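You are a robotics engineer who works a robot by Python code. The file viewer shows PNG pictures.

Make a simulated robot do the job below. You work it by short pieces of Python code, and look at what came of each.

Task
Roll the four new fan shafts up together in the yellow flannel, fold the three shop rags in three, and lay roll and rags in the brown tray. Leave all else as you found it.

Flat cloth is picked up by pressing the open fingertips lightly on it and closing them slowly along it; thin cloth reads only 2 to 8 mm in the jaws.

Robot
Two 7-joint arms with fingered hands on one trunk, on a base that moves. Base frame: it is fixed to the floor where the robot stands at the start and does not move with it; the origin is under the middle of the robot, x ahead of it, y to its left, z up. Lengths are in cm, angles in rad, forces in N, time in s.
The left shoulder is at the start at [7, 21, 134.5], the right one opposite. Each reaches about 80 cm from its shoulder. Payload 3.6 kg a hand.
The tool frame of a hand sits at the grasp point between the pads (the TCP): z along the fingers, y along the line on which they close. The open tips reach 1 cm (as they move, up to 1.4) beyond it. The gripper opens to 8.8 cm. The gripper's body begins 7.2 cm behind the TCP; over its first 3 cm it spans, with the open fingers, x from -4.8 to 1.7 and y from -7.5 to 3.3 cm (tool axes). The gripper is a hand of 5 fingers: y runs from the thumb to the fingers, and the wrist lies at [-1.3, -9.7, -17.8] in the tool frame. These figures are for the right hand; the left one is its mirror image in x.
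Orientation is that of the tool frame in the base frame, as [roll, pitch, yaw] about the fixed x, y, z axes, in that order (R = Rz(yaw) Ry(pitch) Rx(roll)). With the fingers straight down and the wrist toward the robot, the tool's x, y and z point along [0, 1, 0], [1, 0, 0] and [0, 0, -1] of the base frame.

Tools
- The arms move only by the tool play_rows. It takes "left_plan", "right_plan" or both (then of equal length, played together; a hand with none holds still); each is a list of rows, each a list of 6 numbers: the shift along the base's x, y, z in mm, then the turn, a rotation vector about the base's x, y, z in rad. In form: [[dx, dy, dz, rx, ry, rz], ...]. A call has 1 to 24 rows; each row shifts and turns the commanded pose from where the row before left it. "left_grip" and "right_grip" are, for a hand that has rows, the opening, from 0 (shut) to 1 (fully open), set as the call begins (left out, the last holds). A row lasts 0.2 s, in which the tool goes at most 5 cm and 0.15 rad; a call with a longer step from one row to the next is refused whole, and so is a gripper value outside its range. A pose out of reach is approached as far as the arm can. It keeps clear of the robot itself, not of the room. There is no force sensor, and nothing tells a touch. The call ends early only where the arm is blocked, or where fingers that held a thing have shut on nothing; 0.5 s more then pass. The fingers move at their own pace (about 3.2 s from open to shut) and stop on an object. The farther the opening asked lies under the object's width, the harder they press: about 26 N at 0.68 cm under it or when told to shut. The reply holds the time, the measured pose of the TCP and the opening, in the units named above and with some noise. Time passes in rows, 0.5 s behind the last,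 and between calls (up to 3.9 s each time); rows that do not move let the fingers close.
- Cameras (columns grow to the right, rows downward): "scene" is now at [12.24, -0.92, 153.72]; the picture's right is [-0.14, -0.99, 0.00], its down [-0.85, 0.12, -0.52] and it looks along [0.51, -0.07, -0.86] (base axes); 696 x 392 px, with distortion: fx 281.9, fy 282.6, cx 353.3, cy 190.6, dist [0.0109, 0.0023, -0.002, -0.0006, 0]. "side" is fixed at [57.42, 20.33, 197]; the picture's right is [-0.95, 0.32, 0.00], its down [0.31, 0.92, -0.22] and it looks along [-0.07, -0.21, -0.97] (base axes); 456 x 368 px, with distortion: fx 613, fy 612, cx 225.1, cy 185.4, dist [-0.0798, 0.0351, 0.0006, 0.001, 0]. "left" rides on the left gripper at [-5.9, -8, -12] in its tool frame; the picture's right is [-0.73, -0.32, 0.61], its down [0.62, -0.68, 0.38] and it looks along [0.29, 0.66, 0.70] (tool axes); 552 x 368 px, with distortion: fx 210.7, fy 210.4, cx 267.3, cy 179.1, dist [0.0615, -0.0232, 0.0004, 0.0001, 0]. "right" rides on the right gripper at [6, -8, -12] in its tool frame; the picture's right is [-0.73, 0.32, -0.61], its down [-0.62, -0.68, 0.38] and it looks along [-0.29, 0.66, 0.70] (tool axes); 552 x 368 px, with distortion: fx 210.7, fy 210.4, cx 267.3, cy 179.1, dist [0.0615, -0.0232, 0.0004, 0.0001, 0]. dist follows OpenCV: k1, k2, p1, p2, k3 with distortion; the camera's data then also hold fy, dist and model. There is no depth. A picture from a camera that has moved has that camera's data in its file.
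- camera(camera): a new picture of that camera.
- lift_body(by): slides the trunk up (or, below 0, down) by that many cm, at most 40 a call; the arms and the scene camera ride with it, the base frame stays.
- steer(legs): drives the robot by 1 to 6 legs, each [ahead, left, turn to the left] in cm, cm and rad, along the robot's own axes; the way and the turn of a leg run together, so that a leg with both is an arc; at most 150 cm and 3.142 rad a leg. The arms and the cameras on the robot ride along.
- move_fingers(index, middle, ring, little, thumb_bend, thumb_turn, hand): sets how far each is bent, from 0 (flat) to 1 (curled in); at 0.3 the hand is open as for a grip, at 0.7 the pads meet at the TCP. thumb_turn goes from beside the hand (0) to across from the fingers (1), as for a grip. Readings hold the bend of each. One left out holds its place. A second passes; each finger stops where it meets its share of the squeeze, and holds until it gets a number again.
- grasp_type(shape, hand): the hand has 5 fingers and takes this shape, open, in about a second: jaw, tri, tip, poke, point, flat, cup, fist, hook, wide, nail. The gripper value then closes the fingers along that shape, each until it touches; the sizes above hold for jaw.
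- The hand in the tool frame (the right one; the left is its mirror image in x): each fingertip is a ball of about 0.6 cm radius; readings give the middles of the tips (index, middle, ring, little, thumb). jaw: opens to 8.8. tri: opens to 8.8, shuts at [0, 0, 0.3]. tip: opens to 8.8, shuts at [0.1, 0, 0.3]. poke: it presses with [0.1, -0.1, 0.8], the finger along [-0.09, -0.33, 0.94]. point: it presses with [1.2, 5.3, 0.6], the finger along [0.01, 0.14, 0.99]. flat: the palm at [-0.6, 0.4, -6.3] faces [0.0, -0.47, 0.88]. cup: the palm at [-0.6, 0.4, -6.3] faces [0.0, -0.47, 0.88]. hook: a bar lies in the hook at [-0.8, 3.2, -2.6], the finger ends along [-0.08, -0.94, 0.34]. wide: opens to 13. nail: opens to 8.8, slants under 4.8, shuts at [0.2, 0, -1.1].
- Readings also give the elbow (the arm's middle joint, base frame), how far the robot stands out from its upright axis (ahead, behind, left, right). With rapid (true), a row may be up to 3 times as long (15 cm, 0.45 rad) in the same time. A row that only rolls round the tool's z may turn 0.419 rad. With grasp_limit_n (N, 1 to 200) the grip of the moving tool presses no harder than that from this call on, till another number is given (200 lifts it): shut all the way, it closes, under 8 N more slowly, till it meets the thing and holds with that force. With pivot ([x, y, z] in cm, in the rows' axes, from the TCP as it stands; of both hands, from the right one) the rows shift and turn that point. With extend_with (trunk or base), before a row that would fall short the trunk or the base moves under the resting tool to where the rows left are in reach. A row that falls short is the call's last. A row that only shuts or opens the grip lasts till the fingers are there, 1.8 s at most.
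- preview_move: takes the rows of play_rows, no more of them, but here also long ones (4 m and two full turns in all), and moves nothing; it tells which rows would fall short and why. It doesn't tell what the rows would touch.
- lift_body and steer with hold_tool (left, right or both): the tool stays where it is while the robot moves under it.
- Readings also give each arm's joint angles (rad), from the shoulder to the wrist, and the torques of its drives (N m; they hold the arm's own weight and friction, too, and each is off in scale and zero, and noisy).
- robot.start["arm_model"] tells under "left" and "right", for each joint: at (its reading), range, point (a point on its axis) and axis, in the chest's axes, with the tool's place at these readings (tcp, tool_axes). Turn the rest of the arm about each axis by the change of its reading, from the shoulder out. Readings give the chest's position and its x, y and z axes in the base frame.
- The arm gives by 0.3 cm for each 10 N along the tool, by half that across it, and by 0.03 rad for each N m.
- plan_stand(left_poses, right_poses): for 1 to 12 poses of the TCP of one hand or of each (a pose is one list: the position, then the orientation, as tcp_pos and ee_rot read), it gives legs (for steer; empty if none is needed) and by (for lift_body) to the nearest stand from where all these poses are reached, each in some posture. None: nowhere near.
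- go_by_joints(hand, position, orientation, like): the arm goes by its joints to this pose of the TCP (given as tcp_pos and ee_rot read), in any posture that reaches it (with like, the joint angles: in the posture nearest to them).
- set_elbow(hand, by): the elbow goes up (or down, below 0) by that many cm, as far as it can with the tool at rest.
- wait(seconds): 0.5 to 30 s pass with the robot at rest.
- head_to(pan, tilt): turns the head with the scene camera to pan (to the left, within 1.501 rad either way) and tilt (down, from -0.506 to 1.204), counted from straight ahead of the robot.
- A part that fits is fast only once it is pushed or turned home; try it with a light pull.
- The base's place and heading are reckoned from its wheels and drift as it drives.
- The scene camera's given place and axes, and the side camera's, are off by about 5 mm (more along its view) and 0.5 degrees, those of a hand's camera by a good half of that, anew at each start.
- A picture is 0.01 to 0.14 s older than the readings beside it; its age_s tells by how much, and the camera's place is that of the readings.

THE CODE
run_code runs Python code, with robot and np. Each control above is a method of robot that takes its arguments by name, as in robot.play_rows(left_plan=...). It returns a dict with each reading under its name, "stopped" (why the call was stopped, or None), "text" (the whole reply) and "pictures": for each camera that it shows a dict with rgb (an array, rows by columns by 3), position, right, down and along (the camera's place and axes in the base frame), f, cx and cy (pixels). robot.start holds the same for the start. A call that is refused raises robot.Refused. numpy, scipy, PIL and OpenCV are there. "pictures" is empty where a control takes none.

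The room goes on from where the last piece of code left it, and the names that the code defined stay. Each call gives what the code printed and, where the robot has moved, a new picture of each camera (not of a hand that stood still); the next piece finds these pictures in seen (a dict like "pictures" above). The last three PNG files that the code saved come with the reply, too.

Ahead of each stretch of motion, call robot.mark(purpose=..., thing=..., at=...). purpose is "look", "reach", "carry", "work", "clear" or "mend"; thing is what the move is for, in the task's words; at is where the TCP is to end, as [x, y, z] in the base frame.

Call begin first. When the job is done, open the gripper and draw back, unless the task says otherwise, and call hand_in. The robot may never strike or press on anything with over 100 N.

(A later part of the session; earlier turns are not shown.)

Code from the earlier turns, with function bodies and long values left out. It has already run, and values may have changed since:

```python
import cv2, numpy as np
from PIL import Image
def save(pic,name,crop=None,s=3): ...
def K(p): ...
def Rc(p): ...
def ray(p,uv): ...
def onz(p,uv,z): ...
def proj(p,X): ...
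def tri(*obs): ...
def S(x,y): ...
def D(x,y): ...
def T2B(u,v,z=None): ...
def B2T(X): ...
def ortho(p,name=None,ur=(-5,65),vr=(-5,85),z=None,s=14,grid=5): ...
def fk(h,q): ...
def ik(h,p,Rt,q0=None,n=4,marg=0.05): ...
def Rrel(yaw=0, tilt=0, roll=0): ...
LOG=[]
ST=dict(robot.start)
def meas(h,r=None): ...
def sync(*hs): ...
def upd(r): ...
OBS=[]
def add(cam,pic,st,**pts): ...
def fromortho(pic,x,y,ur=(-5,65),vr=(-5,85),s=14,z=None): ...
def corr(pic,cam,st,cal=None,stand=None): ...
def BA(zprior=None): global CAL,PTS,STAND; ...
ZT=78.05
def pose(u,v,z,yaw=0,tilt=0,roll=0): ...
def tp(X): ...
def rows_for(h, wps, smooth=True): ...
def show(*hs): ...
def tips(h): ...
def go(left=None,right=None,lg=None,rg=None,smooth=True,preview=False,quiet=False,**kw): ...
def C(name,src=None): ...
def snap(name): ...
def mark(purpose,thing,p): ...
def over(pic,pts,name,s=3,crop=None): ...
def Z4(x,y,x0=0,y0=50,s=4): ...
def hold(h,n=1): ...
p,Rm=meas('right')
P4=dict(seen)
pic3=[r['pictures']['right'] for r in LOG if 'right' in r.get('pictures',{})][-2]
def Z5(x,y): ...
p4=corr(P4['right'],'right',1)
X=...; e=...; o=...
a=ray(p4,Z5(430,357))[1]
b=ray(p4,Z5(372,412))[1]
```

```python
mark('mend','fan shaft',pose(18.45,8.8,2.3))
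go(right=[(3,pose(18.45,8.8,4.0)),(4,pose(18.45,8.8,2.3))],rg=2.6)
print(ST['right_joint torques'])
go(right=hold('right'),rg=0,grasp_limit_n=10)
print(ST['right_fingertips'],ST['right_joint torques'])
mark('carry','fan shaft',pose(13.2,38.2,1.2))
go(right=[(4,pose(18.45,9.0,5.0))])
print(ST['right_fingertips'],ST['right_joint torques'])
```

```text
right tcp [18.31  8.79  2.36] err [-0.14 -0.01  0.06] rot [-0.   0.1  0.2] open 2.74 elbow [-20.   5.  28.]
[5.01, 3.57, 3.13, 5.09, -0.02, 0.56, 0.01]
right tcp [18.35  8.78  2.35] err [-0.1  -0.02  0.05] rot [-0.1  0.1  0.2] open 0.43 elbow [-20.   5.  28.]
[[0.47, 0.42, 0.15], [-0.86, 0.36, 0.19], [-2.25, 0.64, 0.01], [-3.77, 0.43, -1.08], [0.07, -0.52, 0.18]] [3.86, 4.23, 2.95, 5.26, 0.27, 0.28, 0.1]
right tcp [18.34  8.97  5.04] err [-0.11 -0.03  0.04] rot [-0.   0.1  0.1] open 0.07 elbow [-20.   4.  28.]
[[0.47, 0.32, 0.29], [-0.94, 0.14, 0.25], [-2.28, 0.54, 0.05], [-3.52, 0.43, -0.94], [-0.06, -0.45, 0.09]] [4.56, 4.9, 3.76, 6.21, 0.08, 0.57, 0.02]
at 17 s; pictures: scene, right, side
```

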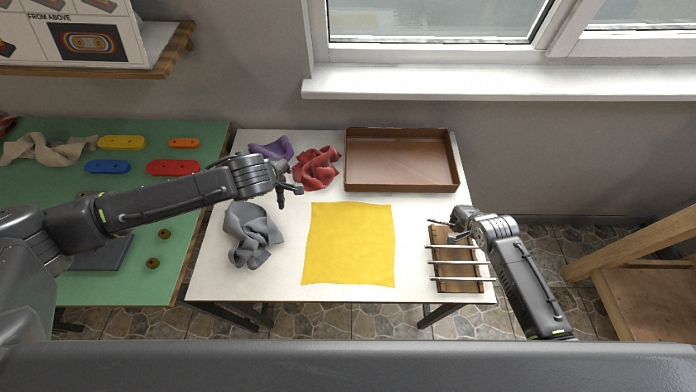

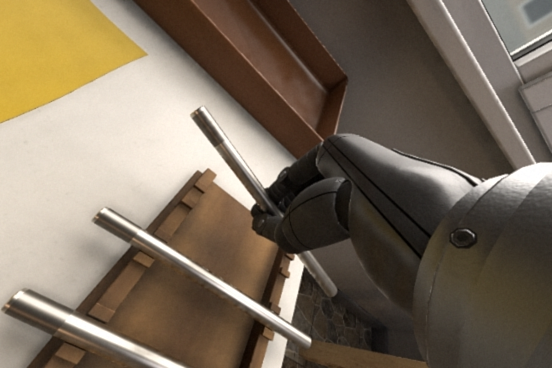

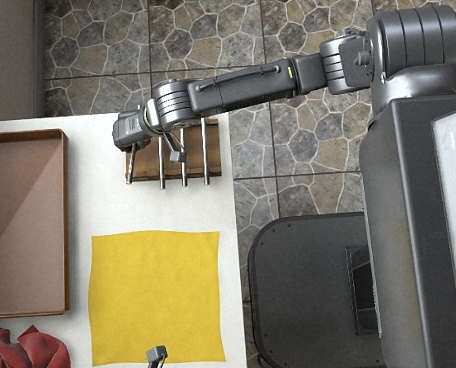

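```python
r_,s_,c_=C('right'),C('side'),C('scene')
a=cv2.resize(r_['rgb'][90:310,170:360],None,fx=4,fy=4,interpolation=cv2.INTER_CUBIC)
b=cv2.resize(s_['rgb'][90:200,100:230],None,fx=8,fy=8,interpolation=cv2.INTER_CUBIC)
Image.fromarray(np.hstack([a,b])).save('a.png')
X,e=tri((r_,(197.5,111)),(s_,(128,183.5)),(c_,(427.5,219.5)));print(tp(X),e)
p,Rm=meas('right');print('tool',Rm.T@(X-p))
o,d=ray(r_,(334,292))
for t in np.arange(15,26,1.): Y=o+d*t;print(t,np.linalg.norm(Y-X).round(2),Rm.T@(Y-p))
```

```text
[19.58 16.87  7.67] [0.05, 0.16, 0.2]
tool [ 7.9   1.24 -2.63]
15.0 13.25 [-4.66 -2.96 -2.97]
16.0 13.83 [-5.38 -2.62 -2.37]
17.0 14.46 [-6.1  -2.28 -1.76]
18.0 15.13 [-6.81 -1.94 -1.15]
19.0 15.83 [-7.53 -1.6  -0.54]
20.0 16.56 [-8.25 -1.26  0.07]
21.0 17.32 [-8.97 -0.92  0.67]
22.0 18.11 [-9.68 -0.58  1.28]
23.0 18.91 [-10.4   -0.24   1.89]
24.0 19.73 [-11.12   0.1    2.5 ]
25.0 20.57 [-11.84   0.44   3.11]
at 17 s; pictures: a.png
```

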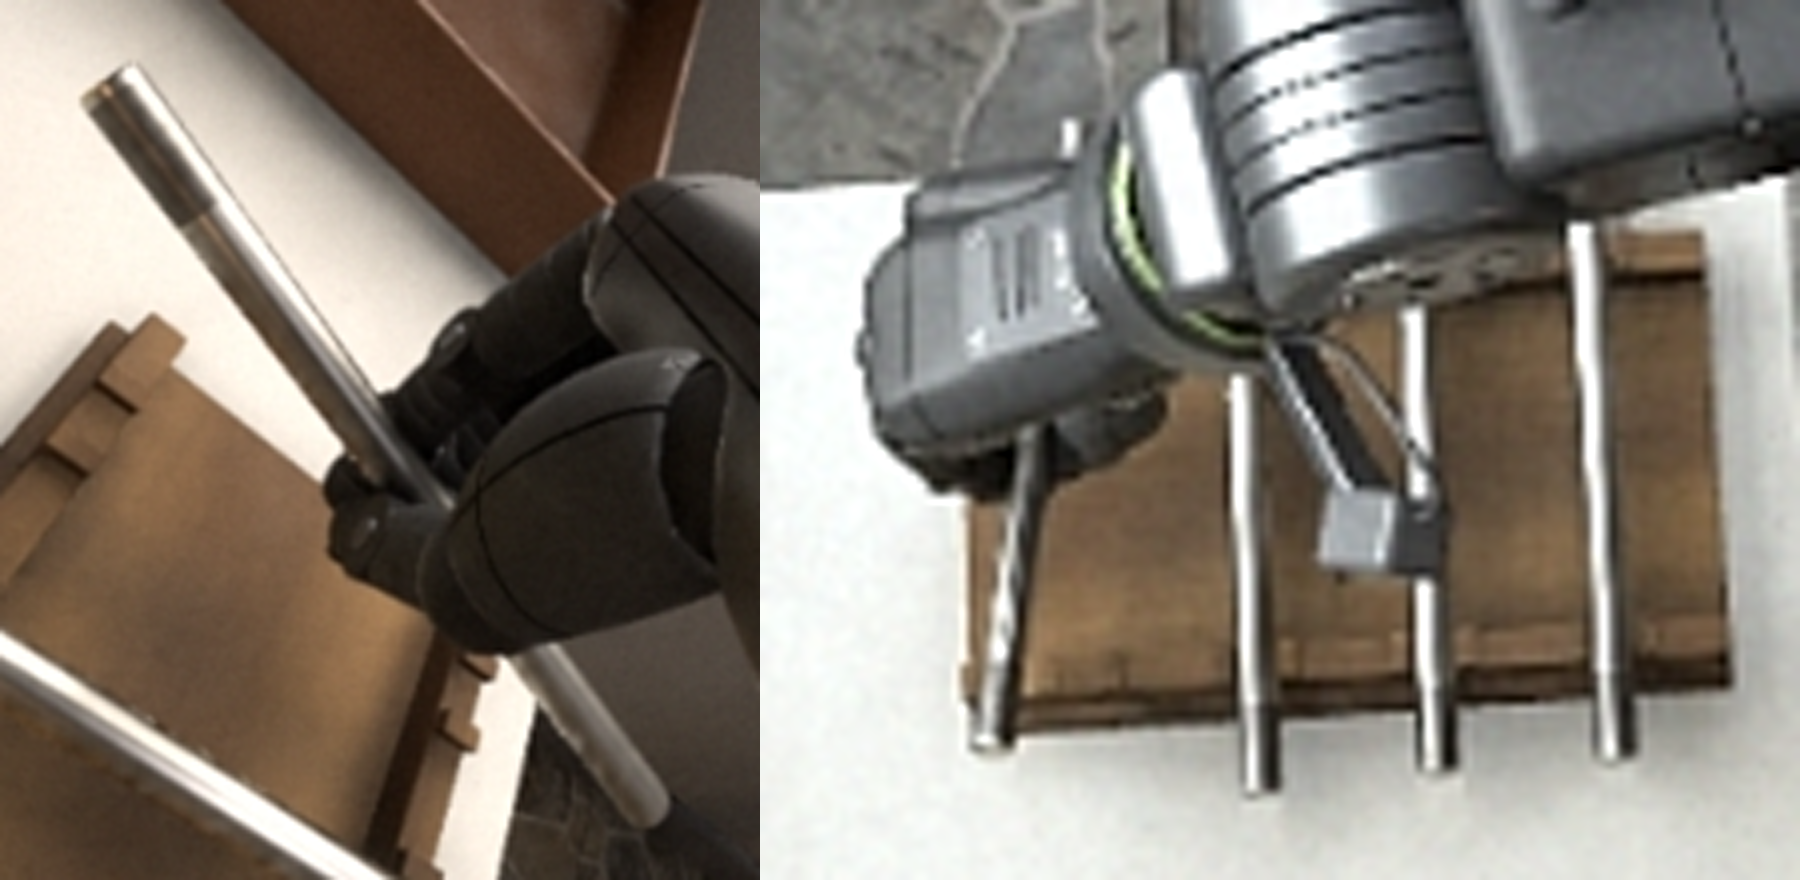

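```python
go(right=[(5,pose(17,19,6.5,3,0,-4)),(7,pose(13.5,36.5,4.5,8,0,-7)),(5,pose(13.3,37.9,1.35,8,0,-7))])
print(ST['right_fingertips'],ST['right_joint torques']);print(tips('right'))
```

```text
right tcp [13.17 37.85  1.41] err [-0.13 -0.05  0.06] rot [-0.1  0.2 -0.2] open 0.07 elbow [-17.  17.  26.]
[[0.57, 0.23, 0.24], [-0.94, 0.14, 0.25], [-2.28, 0.39, 0.03], [-3.64, 0.19, -1.09], [-0.01, -0.32, 0.11]] [4.63, -4.24, 1.34, 6.54, -0.23, 0.33, -0.03]
[[13.32 38.41  1.1 ]
 [13.43 36.91  1.28]
 [13.86 35.65  1.66]
 [13.83 34.43  2.94]
 [12.85 37.78  1.3 ]]
at 21 s; pictures: scene, right, side
```

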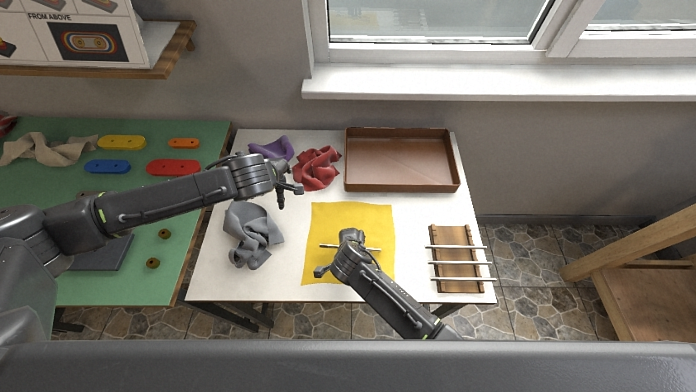

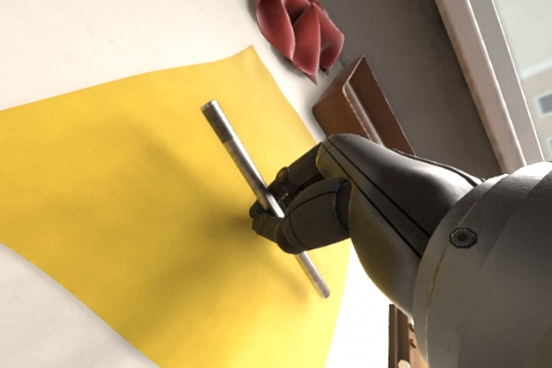

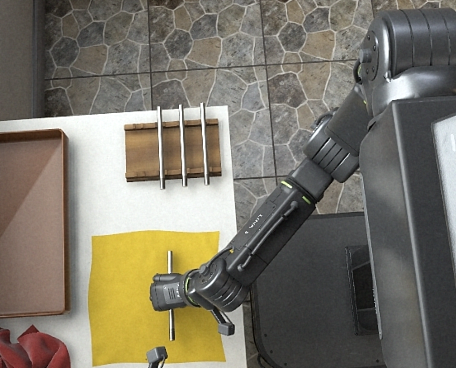

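```python
r_,s_,c_=C('right'),C('side'),C('scene')
for a,b,c in (((209.5,105),(171.7,339.5),(320,245)),((325,294),(169.7,250.5),(381,249.5))):
    X,e=tri((r_,a),(s_,b),(c_,c));print(tp(X),e)
```

```text
[13.47 45.91  4.01] [0.01, 0.07, 0.08]
[13.14 29.21  1.37] [0.11, 0.1, 0.16]
at 21 s; pictures: none, as the robot has not moved
```

```python
go(right=[(2,pose(13.3,37.9,1.05,8,0,-6))])
print(ST['right_joint torques'])
mark('clear','fan shaft',pose(13.3,37.9,1.05))
go(right=hold('right',4),rg=1.9)
print(tips('right'))
mark('reach','fan shaft',pose(14.0,8.8,2.6))
go(right=[(4,pose(13.3,37.2,4.5,7,0,-5)),(10,pose(14.05,8.8,5.5))])
```

```text
right tcp [13.14 37.83  1.15] err [-0.16 -0.07  0.1 ] rot [-0.1  0.1 -0. ] open 0.07 elbow [-17.  17.  26.]
[4.52, -4.03, 1.25, 6.04, -0.2, 0.39, 0.03]
right tcp [13.14 37.84  1.18] err [-0.16 -0.06  0.13] rot [-0.   0.1 -0.1] open 2.09 elbow [-17.  17.  26.]
[[14.63 38.49  0.83]
 [14.81 37.04  1.  ]
 [15.04 35.81  1.44]
 [15.28 34.66  2.56]
 [11.45 37.62  0.97]]
right tcp [13.92  8.68  5.58] err [-0.13 -0.12  0.08] rot [-0.1  0.1 -0. ] open 2.09 elbow [-21.  -4.  33.]
at 28 s; pictures: scene, right, side
```

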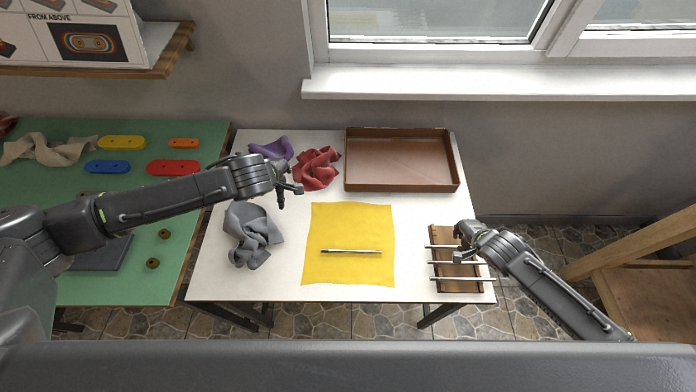

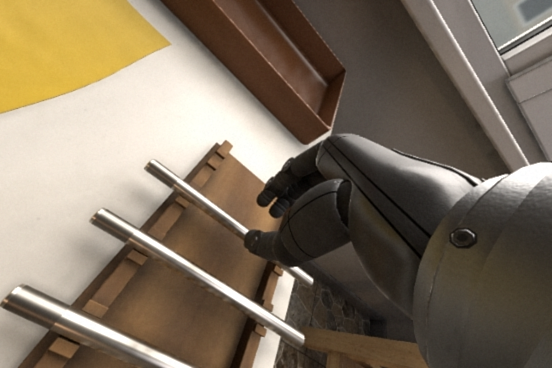

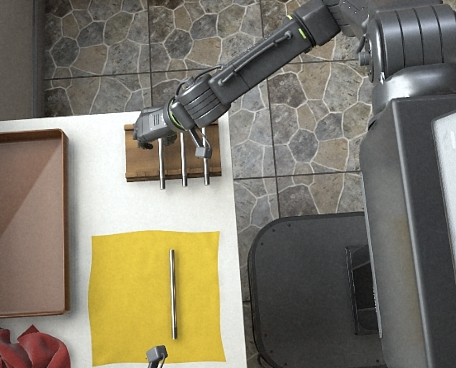

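```python
s_=C('side')
print([tp(onz(s_,uv,ZT+.6)) for uv in ((174.5,338.5),(172.2,249.8))])
go(right=[(4,pose(14.03,8.8,2.45))])
go(right=hold('right'),rg=0,grasp_limit_n=6)
print(ST['right_fingertips'],ST['right_joint torques'])
mark('carry','fan shaft',pose(10.8,37.9,1.2))
go(right=[(4,pose(14.03,9.2,5.0))])
print(ST['right_fingertips'],ST['right_joint torques'])
```

```text
[array([13.2 , 45.89,  0.6 ]), array([12.67, 29.1 ,  0.6 ])]
right tcp [13.85  8.8   2.54] err [-0.18  0.    0.09] rot [-0.1  0.1 -0. ] open 2.09 elbow [-21.  -3.  32.]
right tcp [13.86  8.79  2.43] err [-0.17 -0.01 -0.02] rot [-0.1  0.1  0.1] open 0.5 elbow [-21.  -3.  32.]
[[0.56, 0.57, 0.3], [-0.82, 0.63, 0.31], [-2.3, 0.76, 0.01], [-3.55, 0.38, -0.96], [-0.05, -1.03, 0.2]] [4.29, 6.64, 4.45, 4.89, -0.03, 0.4, 0.03]
right tcp [13.88  9.16  5.02] err [-0.15 -0.04  0.02] rot [-0.1  0.1 -0. ] open 0.36 elbow [-21.  -4.  33.]
[[0.44, 0.41, 0.16], [-0.96, 0.16, 0.22], [-2.32, 0.41, -0.03], [-3.62, 0.14, -1.0], [-0.05, -0.7, 0.09]] [4.42, 6.38, 4.62, 5.13, -0.07, 0.38, 0.0]
at 32 s; pictures: scene, right, side
```

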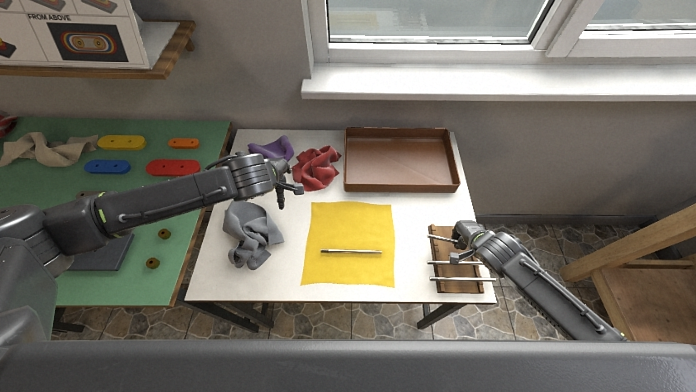

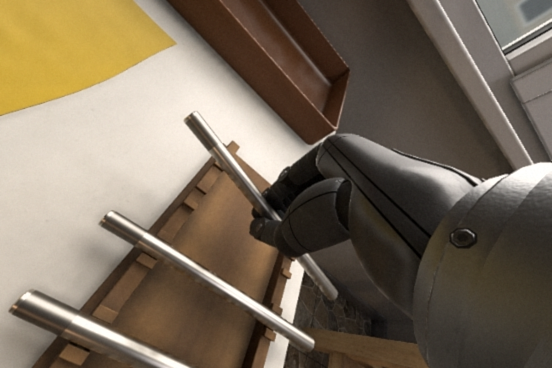

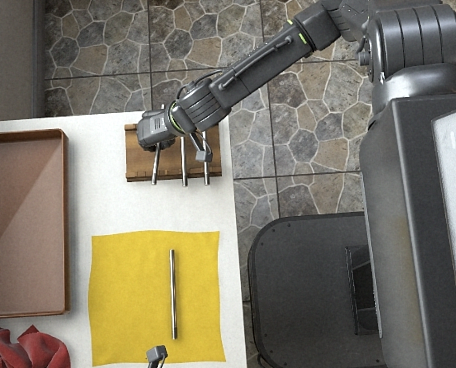

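```python
go(right=[(5,pose(13,19,6.5,3,0,-2)),(8,pose(10.7,37.9,2.2,8,0,-4))])
r_,s_,c_=snap('right'),snap('side'),snap('scene')
ortho(s_,'a.png',(0,32),(20,52),ZT+1.5,s=24,grid=2)
```

```text
right tcp [10.57 37.85  2.21] err [-0.13 -0.05  0.01] rot [ 0.2  0.  -0. ] open 0.18 elbow [-19.  15.  26.]
at 36 s; pictures: scene, right, side, a.png
```

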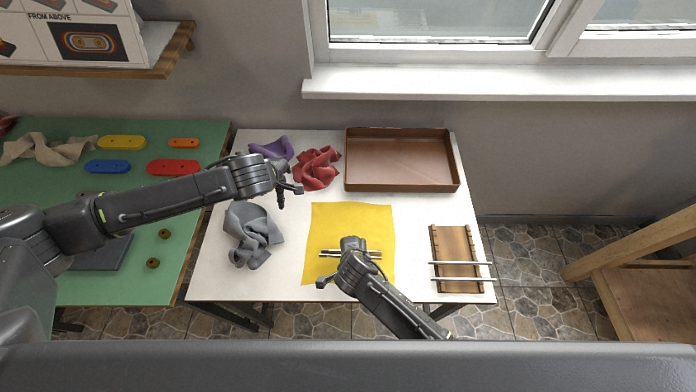

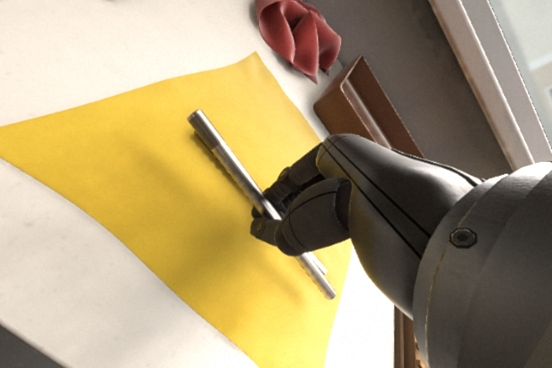

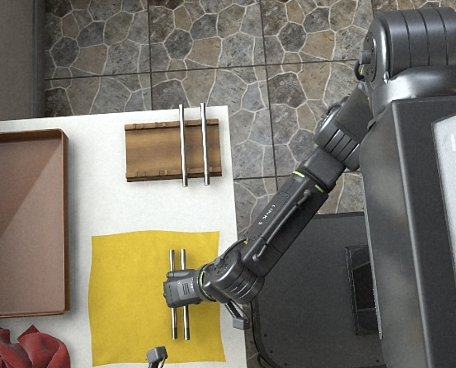

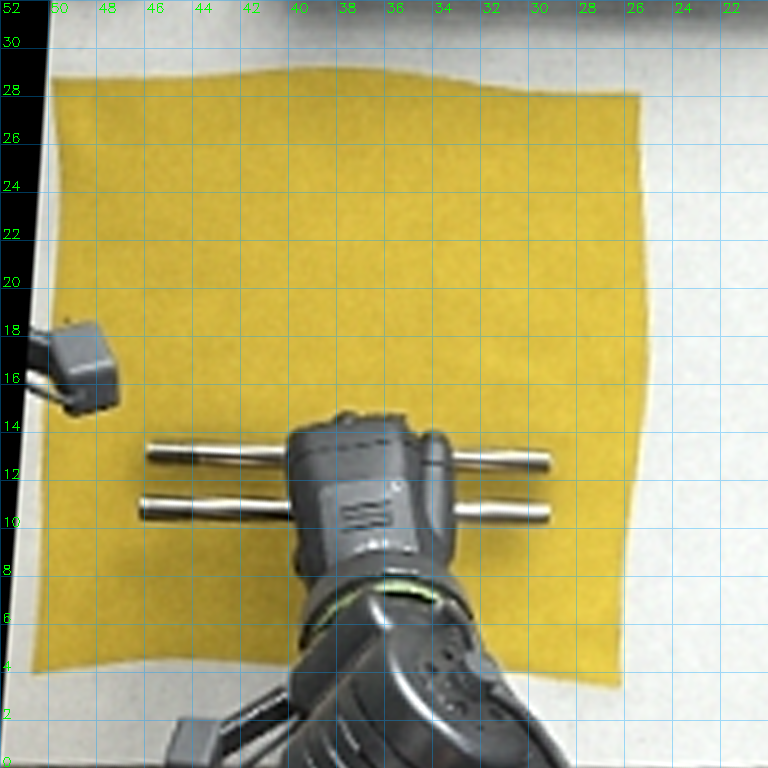

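```python
go(right=[(3,pose(10.75,37.8,1.05,8,0,-5))])
mark('clear','fan shaft',pose(10.7,37.8,1.05))
go(right=hold('right',3),rg=1.5)
print(tips('right'))
mark('reach','fan shaft',pose(9.7,8.8,2.45))
go(right=[(4,pose(10.7,37.2,4.5,7,0,-4)),(9,pose(9.7,9.0,5.2)),(4,pose(9.68,8.8,2.45))])
go(right=hold('right'),rg=0,grasp_limit_n=6)
print(ST['right_fingertips'])
mark('carry','fan shaft',pose(9,37.8,1.1))
go(right=[(4,pose(9.68,9.2,5.0))])
print(ST['right_fingertips'])
ortho(snap('side'),'a.png',(0,32),(0,52),ZT+.6,s=20,grid=2)
```

```text
right tcp [10.63 37.72  1.07] err [-0.12 -0.08  0.02] rot [ 0.  0. -0.] open 0.14 elbow [-19.  16.  26.]
right tcp [10.65 37.72  1.1 ] err [-0.1  -0.08  0.05] rot [ 0.   0.1 -0. ] open 1.48 elbow [-19.  16.  26.]
[[11.97 38.39  0.62]
 [12.17 36.97  0.81]
 [12.37 35.65  1.27]
 [12.54 34.57  2.56]
 [ 9.26 37.51  0.92]]
right tcp [9.55 8.72 2.45] err [-0.13 -0.08  0.  ] rot [-0.   0.1  0.1] open 1.48 elbow [-24.  -4.  33.]
right tcp [9.6  8.71 2.46] err [-0.08 -0.09  0.01] rot [-0.   0.1  0.1] open 0.54 elbow [-24.  -4.  33.]
[[0.44, 0.63, 0.33], [-1.0, 0.64, 0.3], [-2.31, 0.6, 0.06], [-3.6, 0.28, -1.1], [-0.02, -1.11, 0.22]]
right tcp [9.56 9.13 5.  ] err [-0.12 -0.07  0.  ] rot [ 0.   0.1 -0. ] open 0.29 elbow [-24.  -5.  34.]
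[[0.49, 0.26, 0.29], [-0.89, 0.4, 0.27], [-2.35, 0.35, -0.05], [-3.66, 0.14, -1.08], [0.12, -0.83, 0.2]]
at 47 s; pictures: scene, right, side, a.png
```

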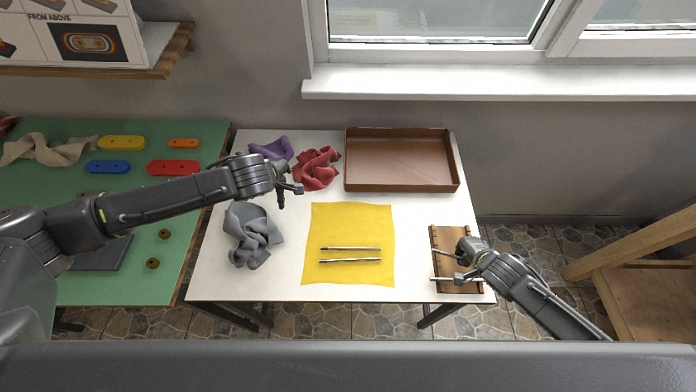

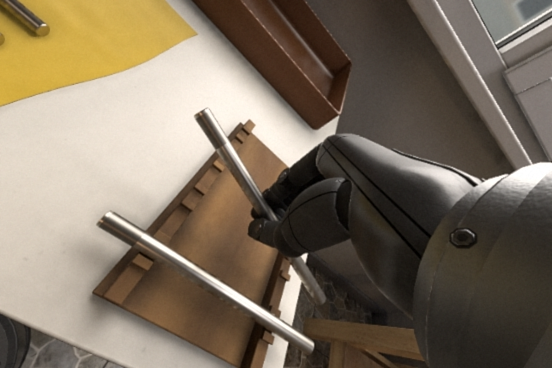

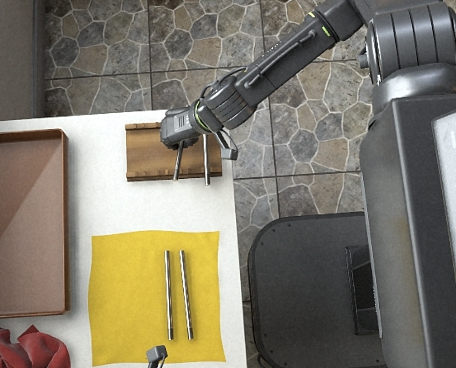

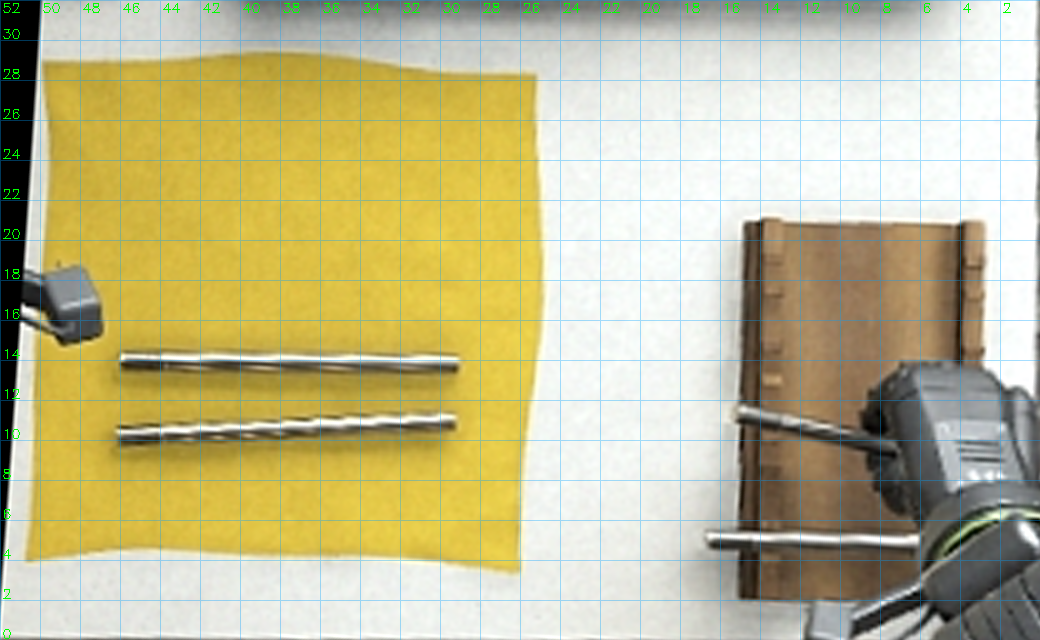

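```python
go(right=[(5,pose(9.2,19,6.5,4,0,-2)),(8,pose(8.2,37.9,2.2,11.5,0,-5))])
ortho(snap('side'),'a.png',(0,20),(22,52),ZT+1.5,s=24,grid=2)
```

```text
right tcp [ 8.12 37.81  2.17] err [-0.08 -0.09 -0.03] rot [ 0.2 -0.2 -0. ] open 0.29 elbow [-21.  14.  26.]
at 51 s; pictures: scene, right, side, a.png
```

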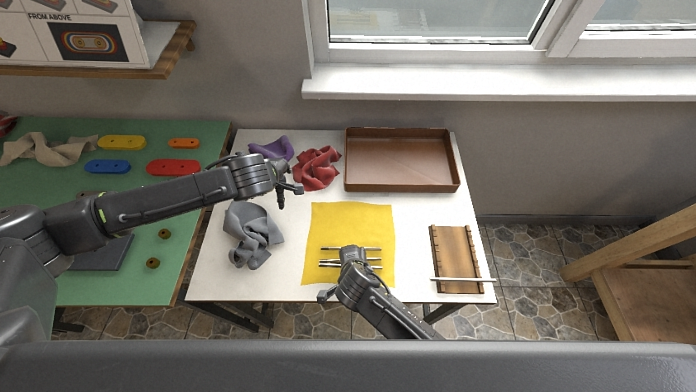

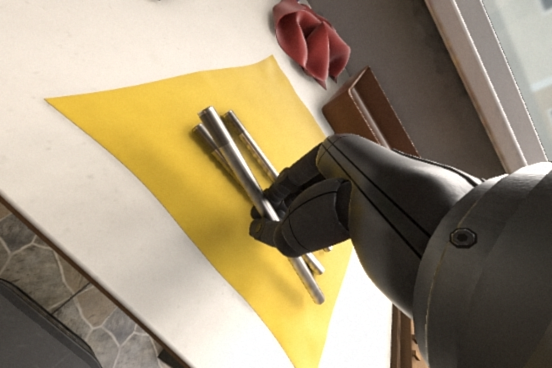

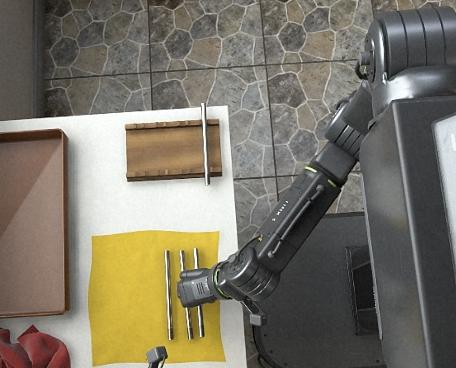

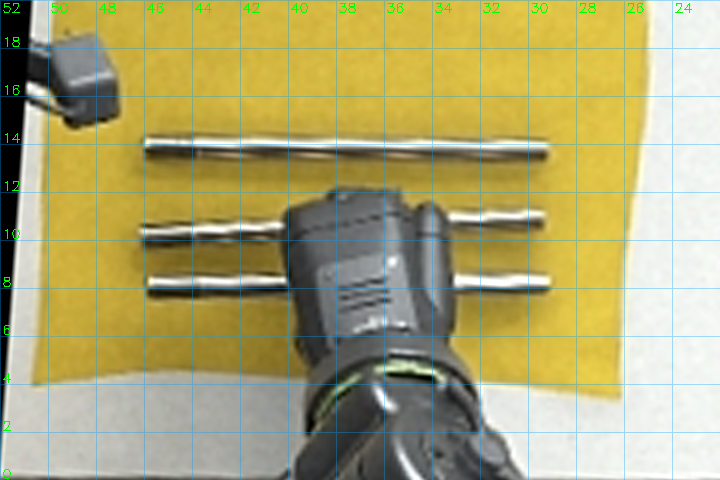

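```python
go(right=[(3,pose(8.6,38.1,1.15,11.5,0,-5)),(5,pose(10.2,38.1,1.12,11.5,0,-5))])
mark('clear','fan shaft',pose(10.2,38.1,1.1))
go(right=hold('right',3),rg=1.5)
mark('reach','fan shaft',pose(5.25,8.8,2.45))
go(right=[(4,pose(10.1,37.8,4.5,10,0,-4)),(9,pose(5.4,9.0,5.2)),(4,pose(5.26,8.8,2.45))])
go(right=hold('right'),rg=0,grasp_limit_n=6)
print(ST['right_fingertips'])
mark('carry','fan shaft',pose(9,37.8,1.1))
go(right=[(4,pose(5.4,9.2,5.0))])
print(ST['right_fingertips'])
ortho(snap('side'),'a.png',(0,32),(0,52),ZT+.6,s=20,grid=2)
```

```text
right tcp [10.1  38.04  1.18] err [-0.1  -0.06  0.06] rot [ 0.  -0.1 -0. ] open 0.29 elbow [-19.  15.  26.]
right tcp [10.07 38.02  1.14] err [-0.13 -0.08  0.02] rot [ 0.  -0.1 -0. ] open 1.48 elbow [-19.  15.  26.]
right tcp [5.14 8.75 2.49] err [-0.12 -0.05  0.04] rot [-0.   0.1  0.2] open 1.51 elbow [-27.  -5.  35.]
right tcp [5.14 8.75 2.47] err [-0.12 -0.05  0.02] rot [-0.   0.1  0.3] open 0.36 elbow [-27.  -5.  35.]
[[0.44, 0.51, 0.4], [-0.83, 0.58, 0.2], [-2.32, 0.46, 0.01], [-3.61, 0.1, -1.14], [-0.01, -1.26, 0.36]]
right tcp [5.27 9.12 4.98] err [-0.13 -0.08 -0.02] rot [-0.   0.1  0.2] open 0.32 elbow [-27.  -6.  36.]
[[0.44, 0.51, 0.4], [-0.94, 0.57, 0.2], [-2.32, 0.46, 0.01], [-3.61, 0.1, -1.14], [-0.01, -1.26, 0.36]]
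at 62 s; pictures: scene, right, side, a.png
```

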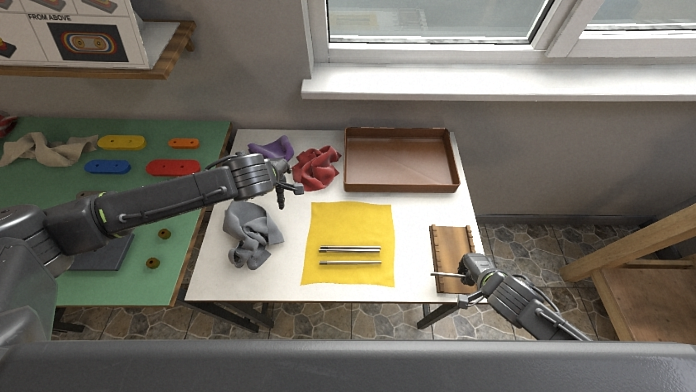

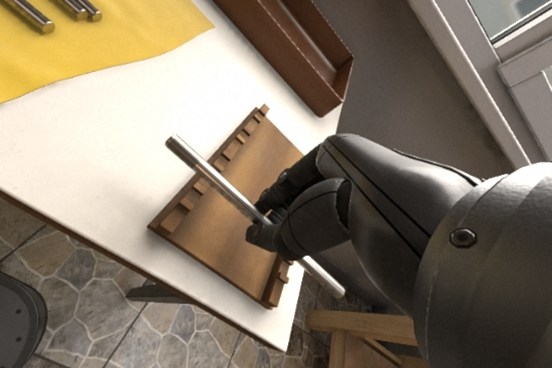

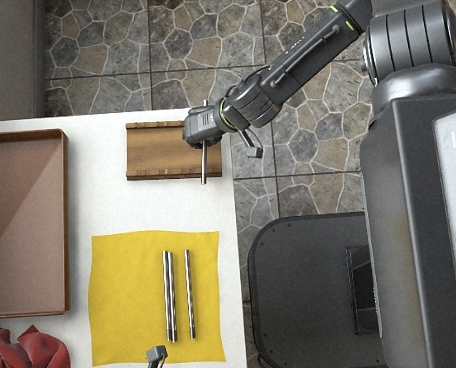

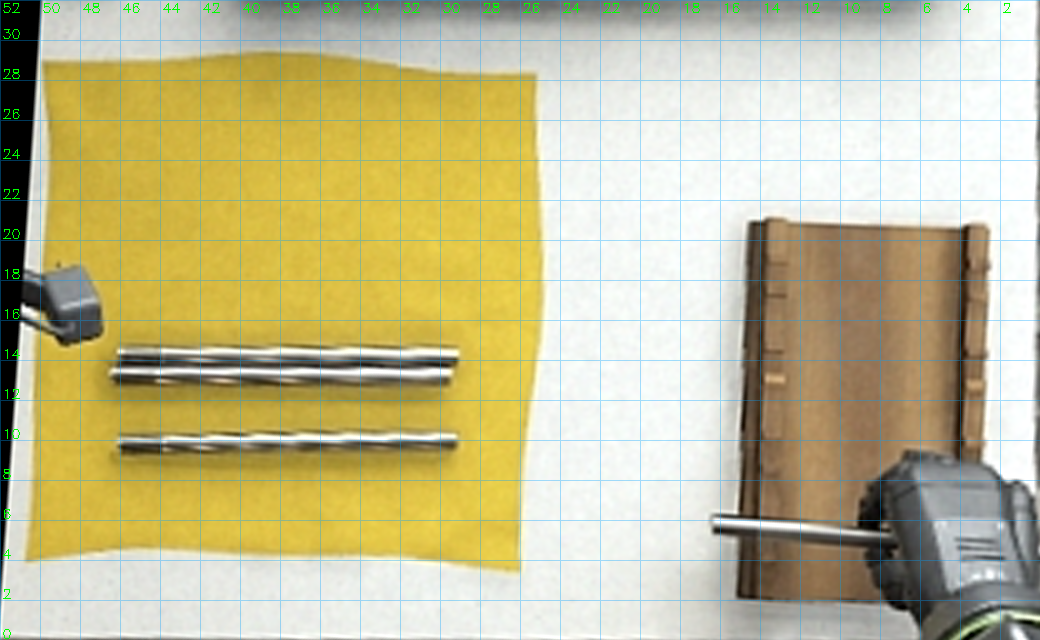

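```python
go(right=[(5,pose(6.2,19,5.0,2,0,0)),(8,pose(7.4,37.2,2.0,4,0,-1)),(3,pose(7.7,37.7,1.15,4,0,-1)),(5,pose(9.4,37.7,1.12,4,0,-1))])
print(ST['right_fingertips'])
ortho(snap('side'),'a.png',(0,20),(22,52),ZT+.7,s=24,grid=2)
```

```text
right tcp [ 9.25 37.76  1.16] err [-0.15  0.06  0.04] rot [ 0.2 -0.   0.1] open 0.32 elbow [-20.  15.  26.]
[[0.44, 0.51, 0.4], [-0.88, 0.44, 0.32], [-2.32, 0.46, 0.01], [-3.61, 0.1, -1.14], [0.07, -1.16, 0.14]]
at 67 s; pictures: scene, right, side, a.png
```

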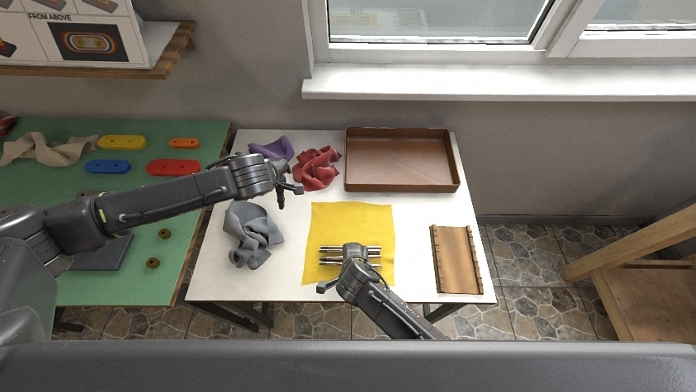

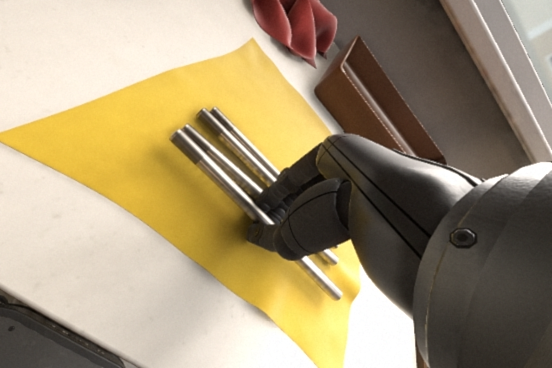

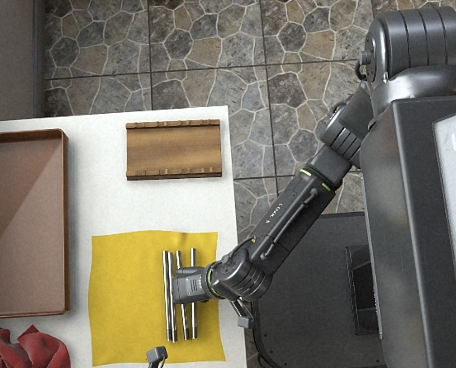

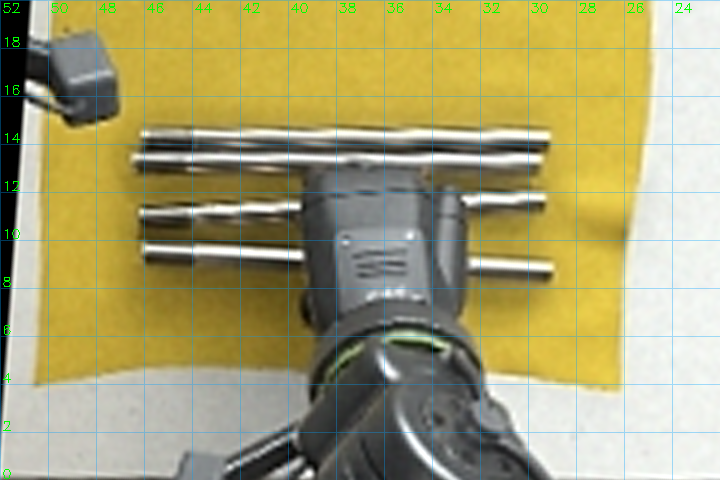

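```python
mark('clear','fan shaft',pose(9.4,37.7,1.2))
go(right=[(3,pose(9.4,37.7,1.25,4,0,-1))],rg=1.5)
mark('reach','yellow flannel',pose(6.1,27.7,1.0))
go(right=[(4,pose(9.3,37.4,4.5,3,0,0)),(9,pose(6.2,27.7,3.0,0,-2,4))],left=[(13,pose(6.3,49.1,3.0,0,-2,-4))],lg=2.5)
print(tips('left'));print(ST['left_fingertips'])
print([r['time_s'] for r in LOG])
```

```text
right tcp [ 9.26 37.75  1.25] err [-0.14  0.05  0.  ] rot [ 0.2 -0.   0.1] open 1.26 elbow [-20.  15.  26.]
left tcp [ 6.22 49.1   3.01] err [-0.08  0.    0.01] rot [0.2 0.  0.1] open 2.45 elbow [-11.  77.  34.]
right tcp [ 6.08 27.72  2.99] err [-0.12  0.02 -0.01] rot [-0.1  0.1  0.2] open 1.4 elbow [-25.   6.  28.]
[[ 7.99 48.62  2.79]
 [ 8.11 50.01  2.77]
 [ 8.15 51.44  2.89]
 [ 8.2  52.81  3.87]
 [ 4.35 49.1   2.67]]
[[-0.47, 1.76, 0.31], [0.92, 1.88, 0.24], [2.34, 1.93, 0.03], [3.64, 2.02, -1.03], [0.02, -1.88, 0.27]]
[2.4, 3.5, 6.0, 7.7, 9.4, 10.7, 13.1, 15.1, 16.5, 21.2, 22.0, 23.7, 27.5, 28.8, 30.7, 32.1, 36.1, 37.3, 39.4, 44.0, 45.4, 46.9, 50.9, 52.9, 55.0, 59.7, 61.2, 62.5, 67.0, 68.9, 72.1]
at 72 s; pictures: scene, right, left, side
```

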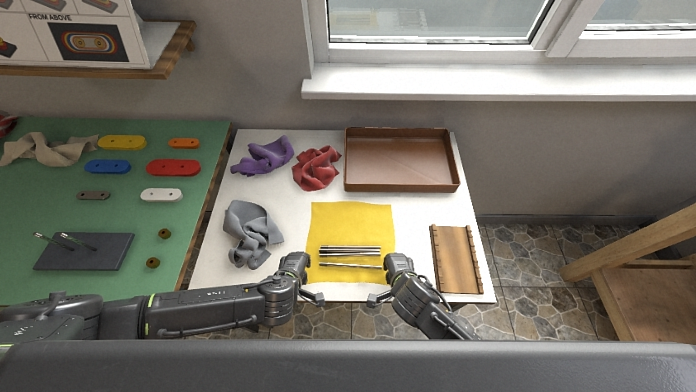

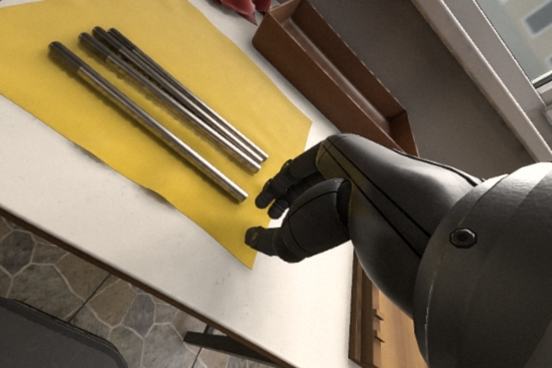

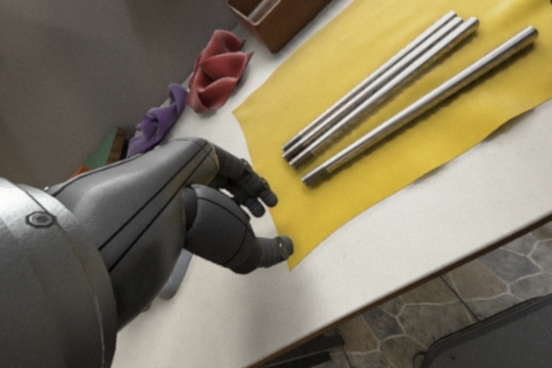

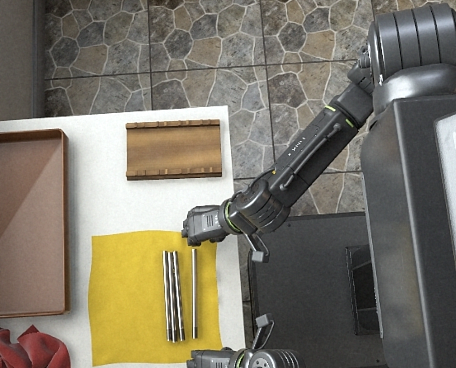

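```python
P5=dict(seen)
def views(name,cams,ur,vr,z=0.2,s=24,grid=2,src=None):
    ims=[ortho(C(c,src) if isinstance(c,str) else c,None,ur,vr,ZT+z,s,grid) for c in cams]
    Image.fromarray(np.hstack(ims) if ims[0].shape[0]>=ims[0].shape[1]*.7 else np.vstack(ims)).save(name)
views('a.png',['left','right'],(0,18),(22,54),s=28)
ortho(C('scene'),'b.png',(5,62),(40,82),s=18)
```

```text
at 72 s; pictures: a.png, b.png
```

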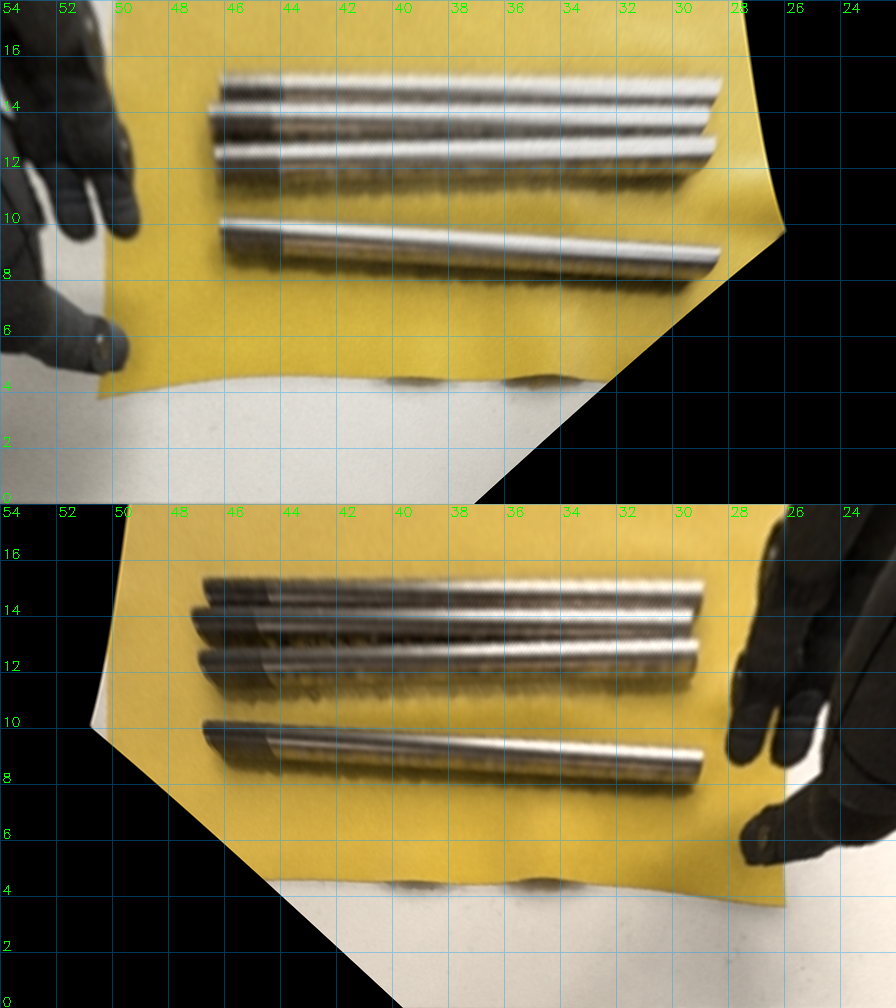

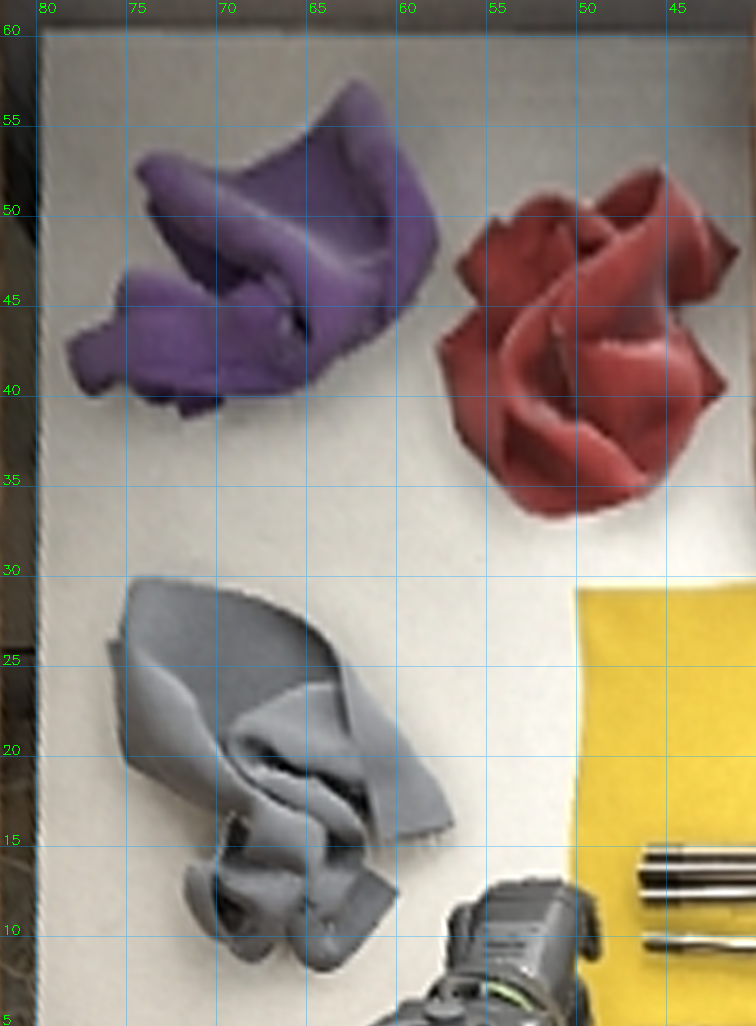

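```python
go(right=[(4,pose(6.2,27.5,1.3,0,-2,4)),(2,pose(6.2,27.5,0.92,0,-2,4))],left=[(4,pose(6.42,48.8,1.3,0,-1,-4)),(2,pose(6.42,48.8,0.92,0,-1,-4))],rg=2.5)
def st(*hs):
    for h in hs or ('left','right'): print(h,'tips',tips(h).round(2).tolist(),'tq',ST[h+'_joint torques'])
st()
```

```text
left tcp [ 6.32 48.81  1.04] err [-0.1   0.01  0.12] rot [ 0.2  0.1 -0.2] open 2.45 elbow [-11.  76.  33.]
right tcp [ 6.06 27.5   1.05] err [-0.14  0.    0.13] rot [-0.1  0.1  0.2] open 2.38 elbow [-25.   7.  28.]
left tips [[8.08, 48.32, 0.79], [8.18, 49.63, 0.68], [8.26, 51.14, 0.89], [8.33, 52.5, 1.86], [4.44, 48.82, 0.74]] tq [4.63, 2.98, 1.56, 2.7, -0.09, 0.05, -0.11]
right tips [[7.94, 28.03, 0.77], [7.98, 26.65, 0.77], [7.89, 25.22, 0.94], [8.04, 23.9, 2.03], [4.15, 27.48, 0.64]] tq [1.16, 1.17, 1.45, 4.8, 0.05, 0.06, -0.09]
at 74 s; pictures: scene, right, left, side
```

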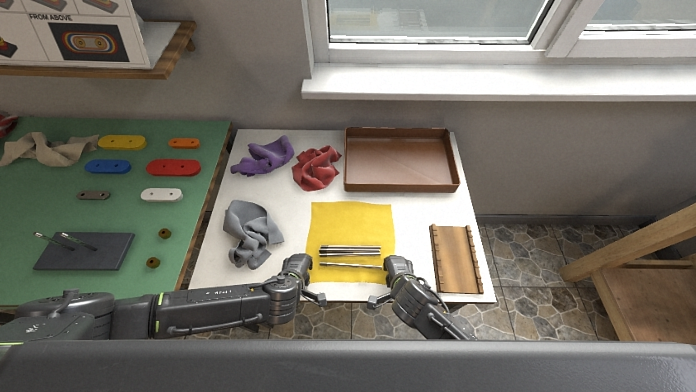

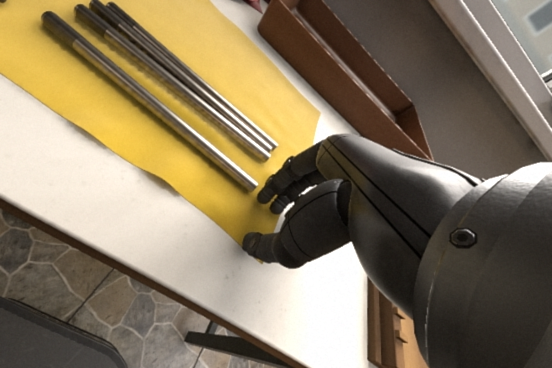

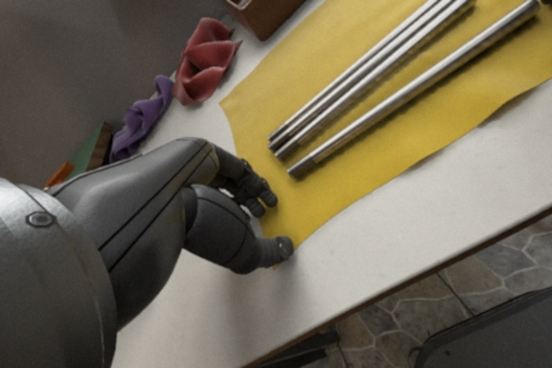

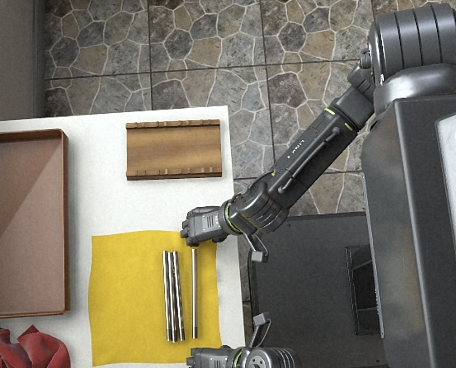

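```python
go(right=[(8,pose(6.8,27.5,0.82,0,-2,4))],left=[(8,pose(7.0,48.8,0.82,0,-1,-4))],rg=0,lg=0,grasp_limit_n=7.5)
st()
mark('work','yellow flannel',pose(15,27.5,2.4))
go(right=[(4,pose(7.6,27.4,2.8,0,-2,4))],left=[(4,pose(7.8,48.9,2.8,0,-1,-4))],grasp_limit_n=12)
st()
```

```text
left tcp [ 6.74 48.73  1.13] err [-0.26 -0.07  0.31] rot [ 0.1 -0.1 -0.1] open 0.0 elbow [-11.  76.  33.]
right tcp [ 6.51 27.62  1.13] err [-0.29  0.12  0.31] rot [-0.1 -0.1  0.2] open 0.0 elbow [-25.   7.  27.]
left tips [[6.79, 48.09, 0.9], [7.05, 49.67, 0.67], [6.67, 51.03, 0.91], [6.7, 52.32, 1.98], [6.36, 48.79, 0.77]] tq [4.39, 4.4, 2.26, 0.28, 0.22, -0.37, -0.17]
right tips [[6.63, 28.34, 0.86], [6.64, 26.72, 0.65], [6.35, 25.3, 1.0], [6.46, 23.99, 1.93], [5.92, 27.63, 0.67]] tq [0.84, 1.5, 2.29, 2.16, 0.01, -0.34, -0.08]
left tcp [ 7.63 48.88  2.86] err [-0.17 -0.02  0.06] rot [ 0.2  0.1 -0.2] open 0.0 elbow [-10.  76.  34.]
right tcp [ 7.49 27.43  2.79] err [-0.11  0.03 -0.01] rot [-0.1  0.1  0.2] open 0.0 elbow [-24.   6.  28.]
left tips [[7.63, 48.15, 2.66], [7.89, 49.78, 2.46], [7.81, 51.12, 2.63], [7.97, 52.43, 3.79], [7.67, 49.12, 2.91]] tq [4.72, 2.3, 3.12, 3.36, -0.47, 0.19, 0.01]
right tips [[7.44, 28.03, 2.54], [7.59, 26.43, 2.47], [7.74, 25.04, 2.65], [7.92, 23.72, 3.57], [7.53, 27.35, 2.79]] tq [2.11, 0.54, 2.12, 5.69, -0.18, 0.34, 0.01]
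at 80 s; pictures: scene, right, left, side
```

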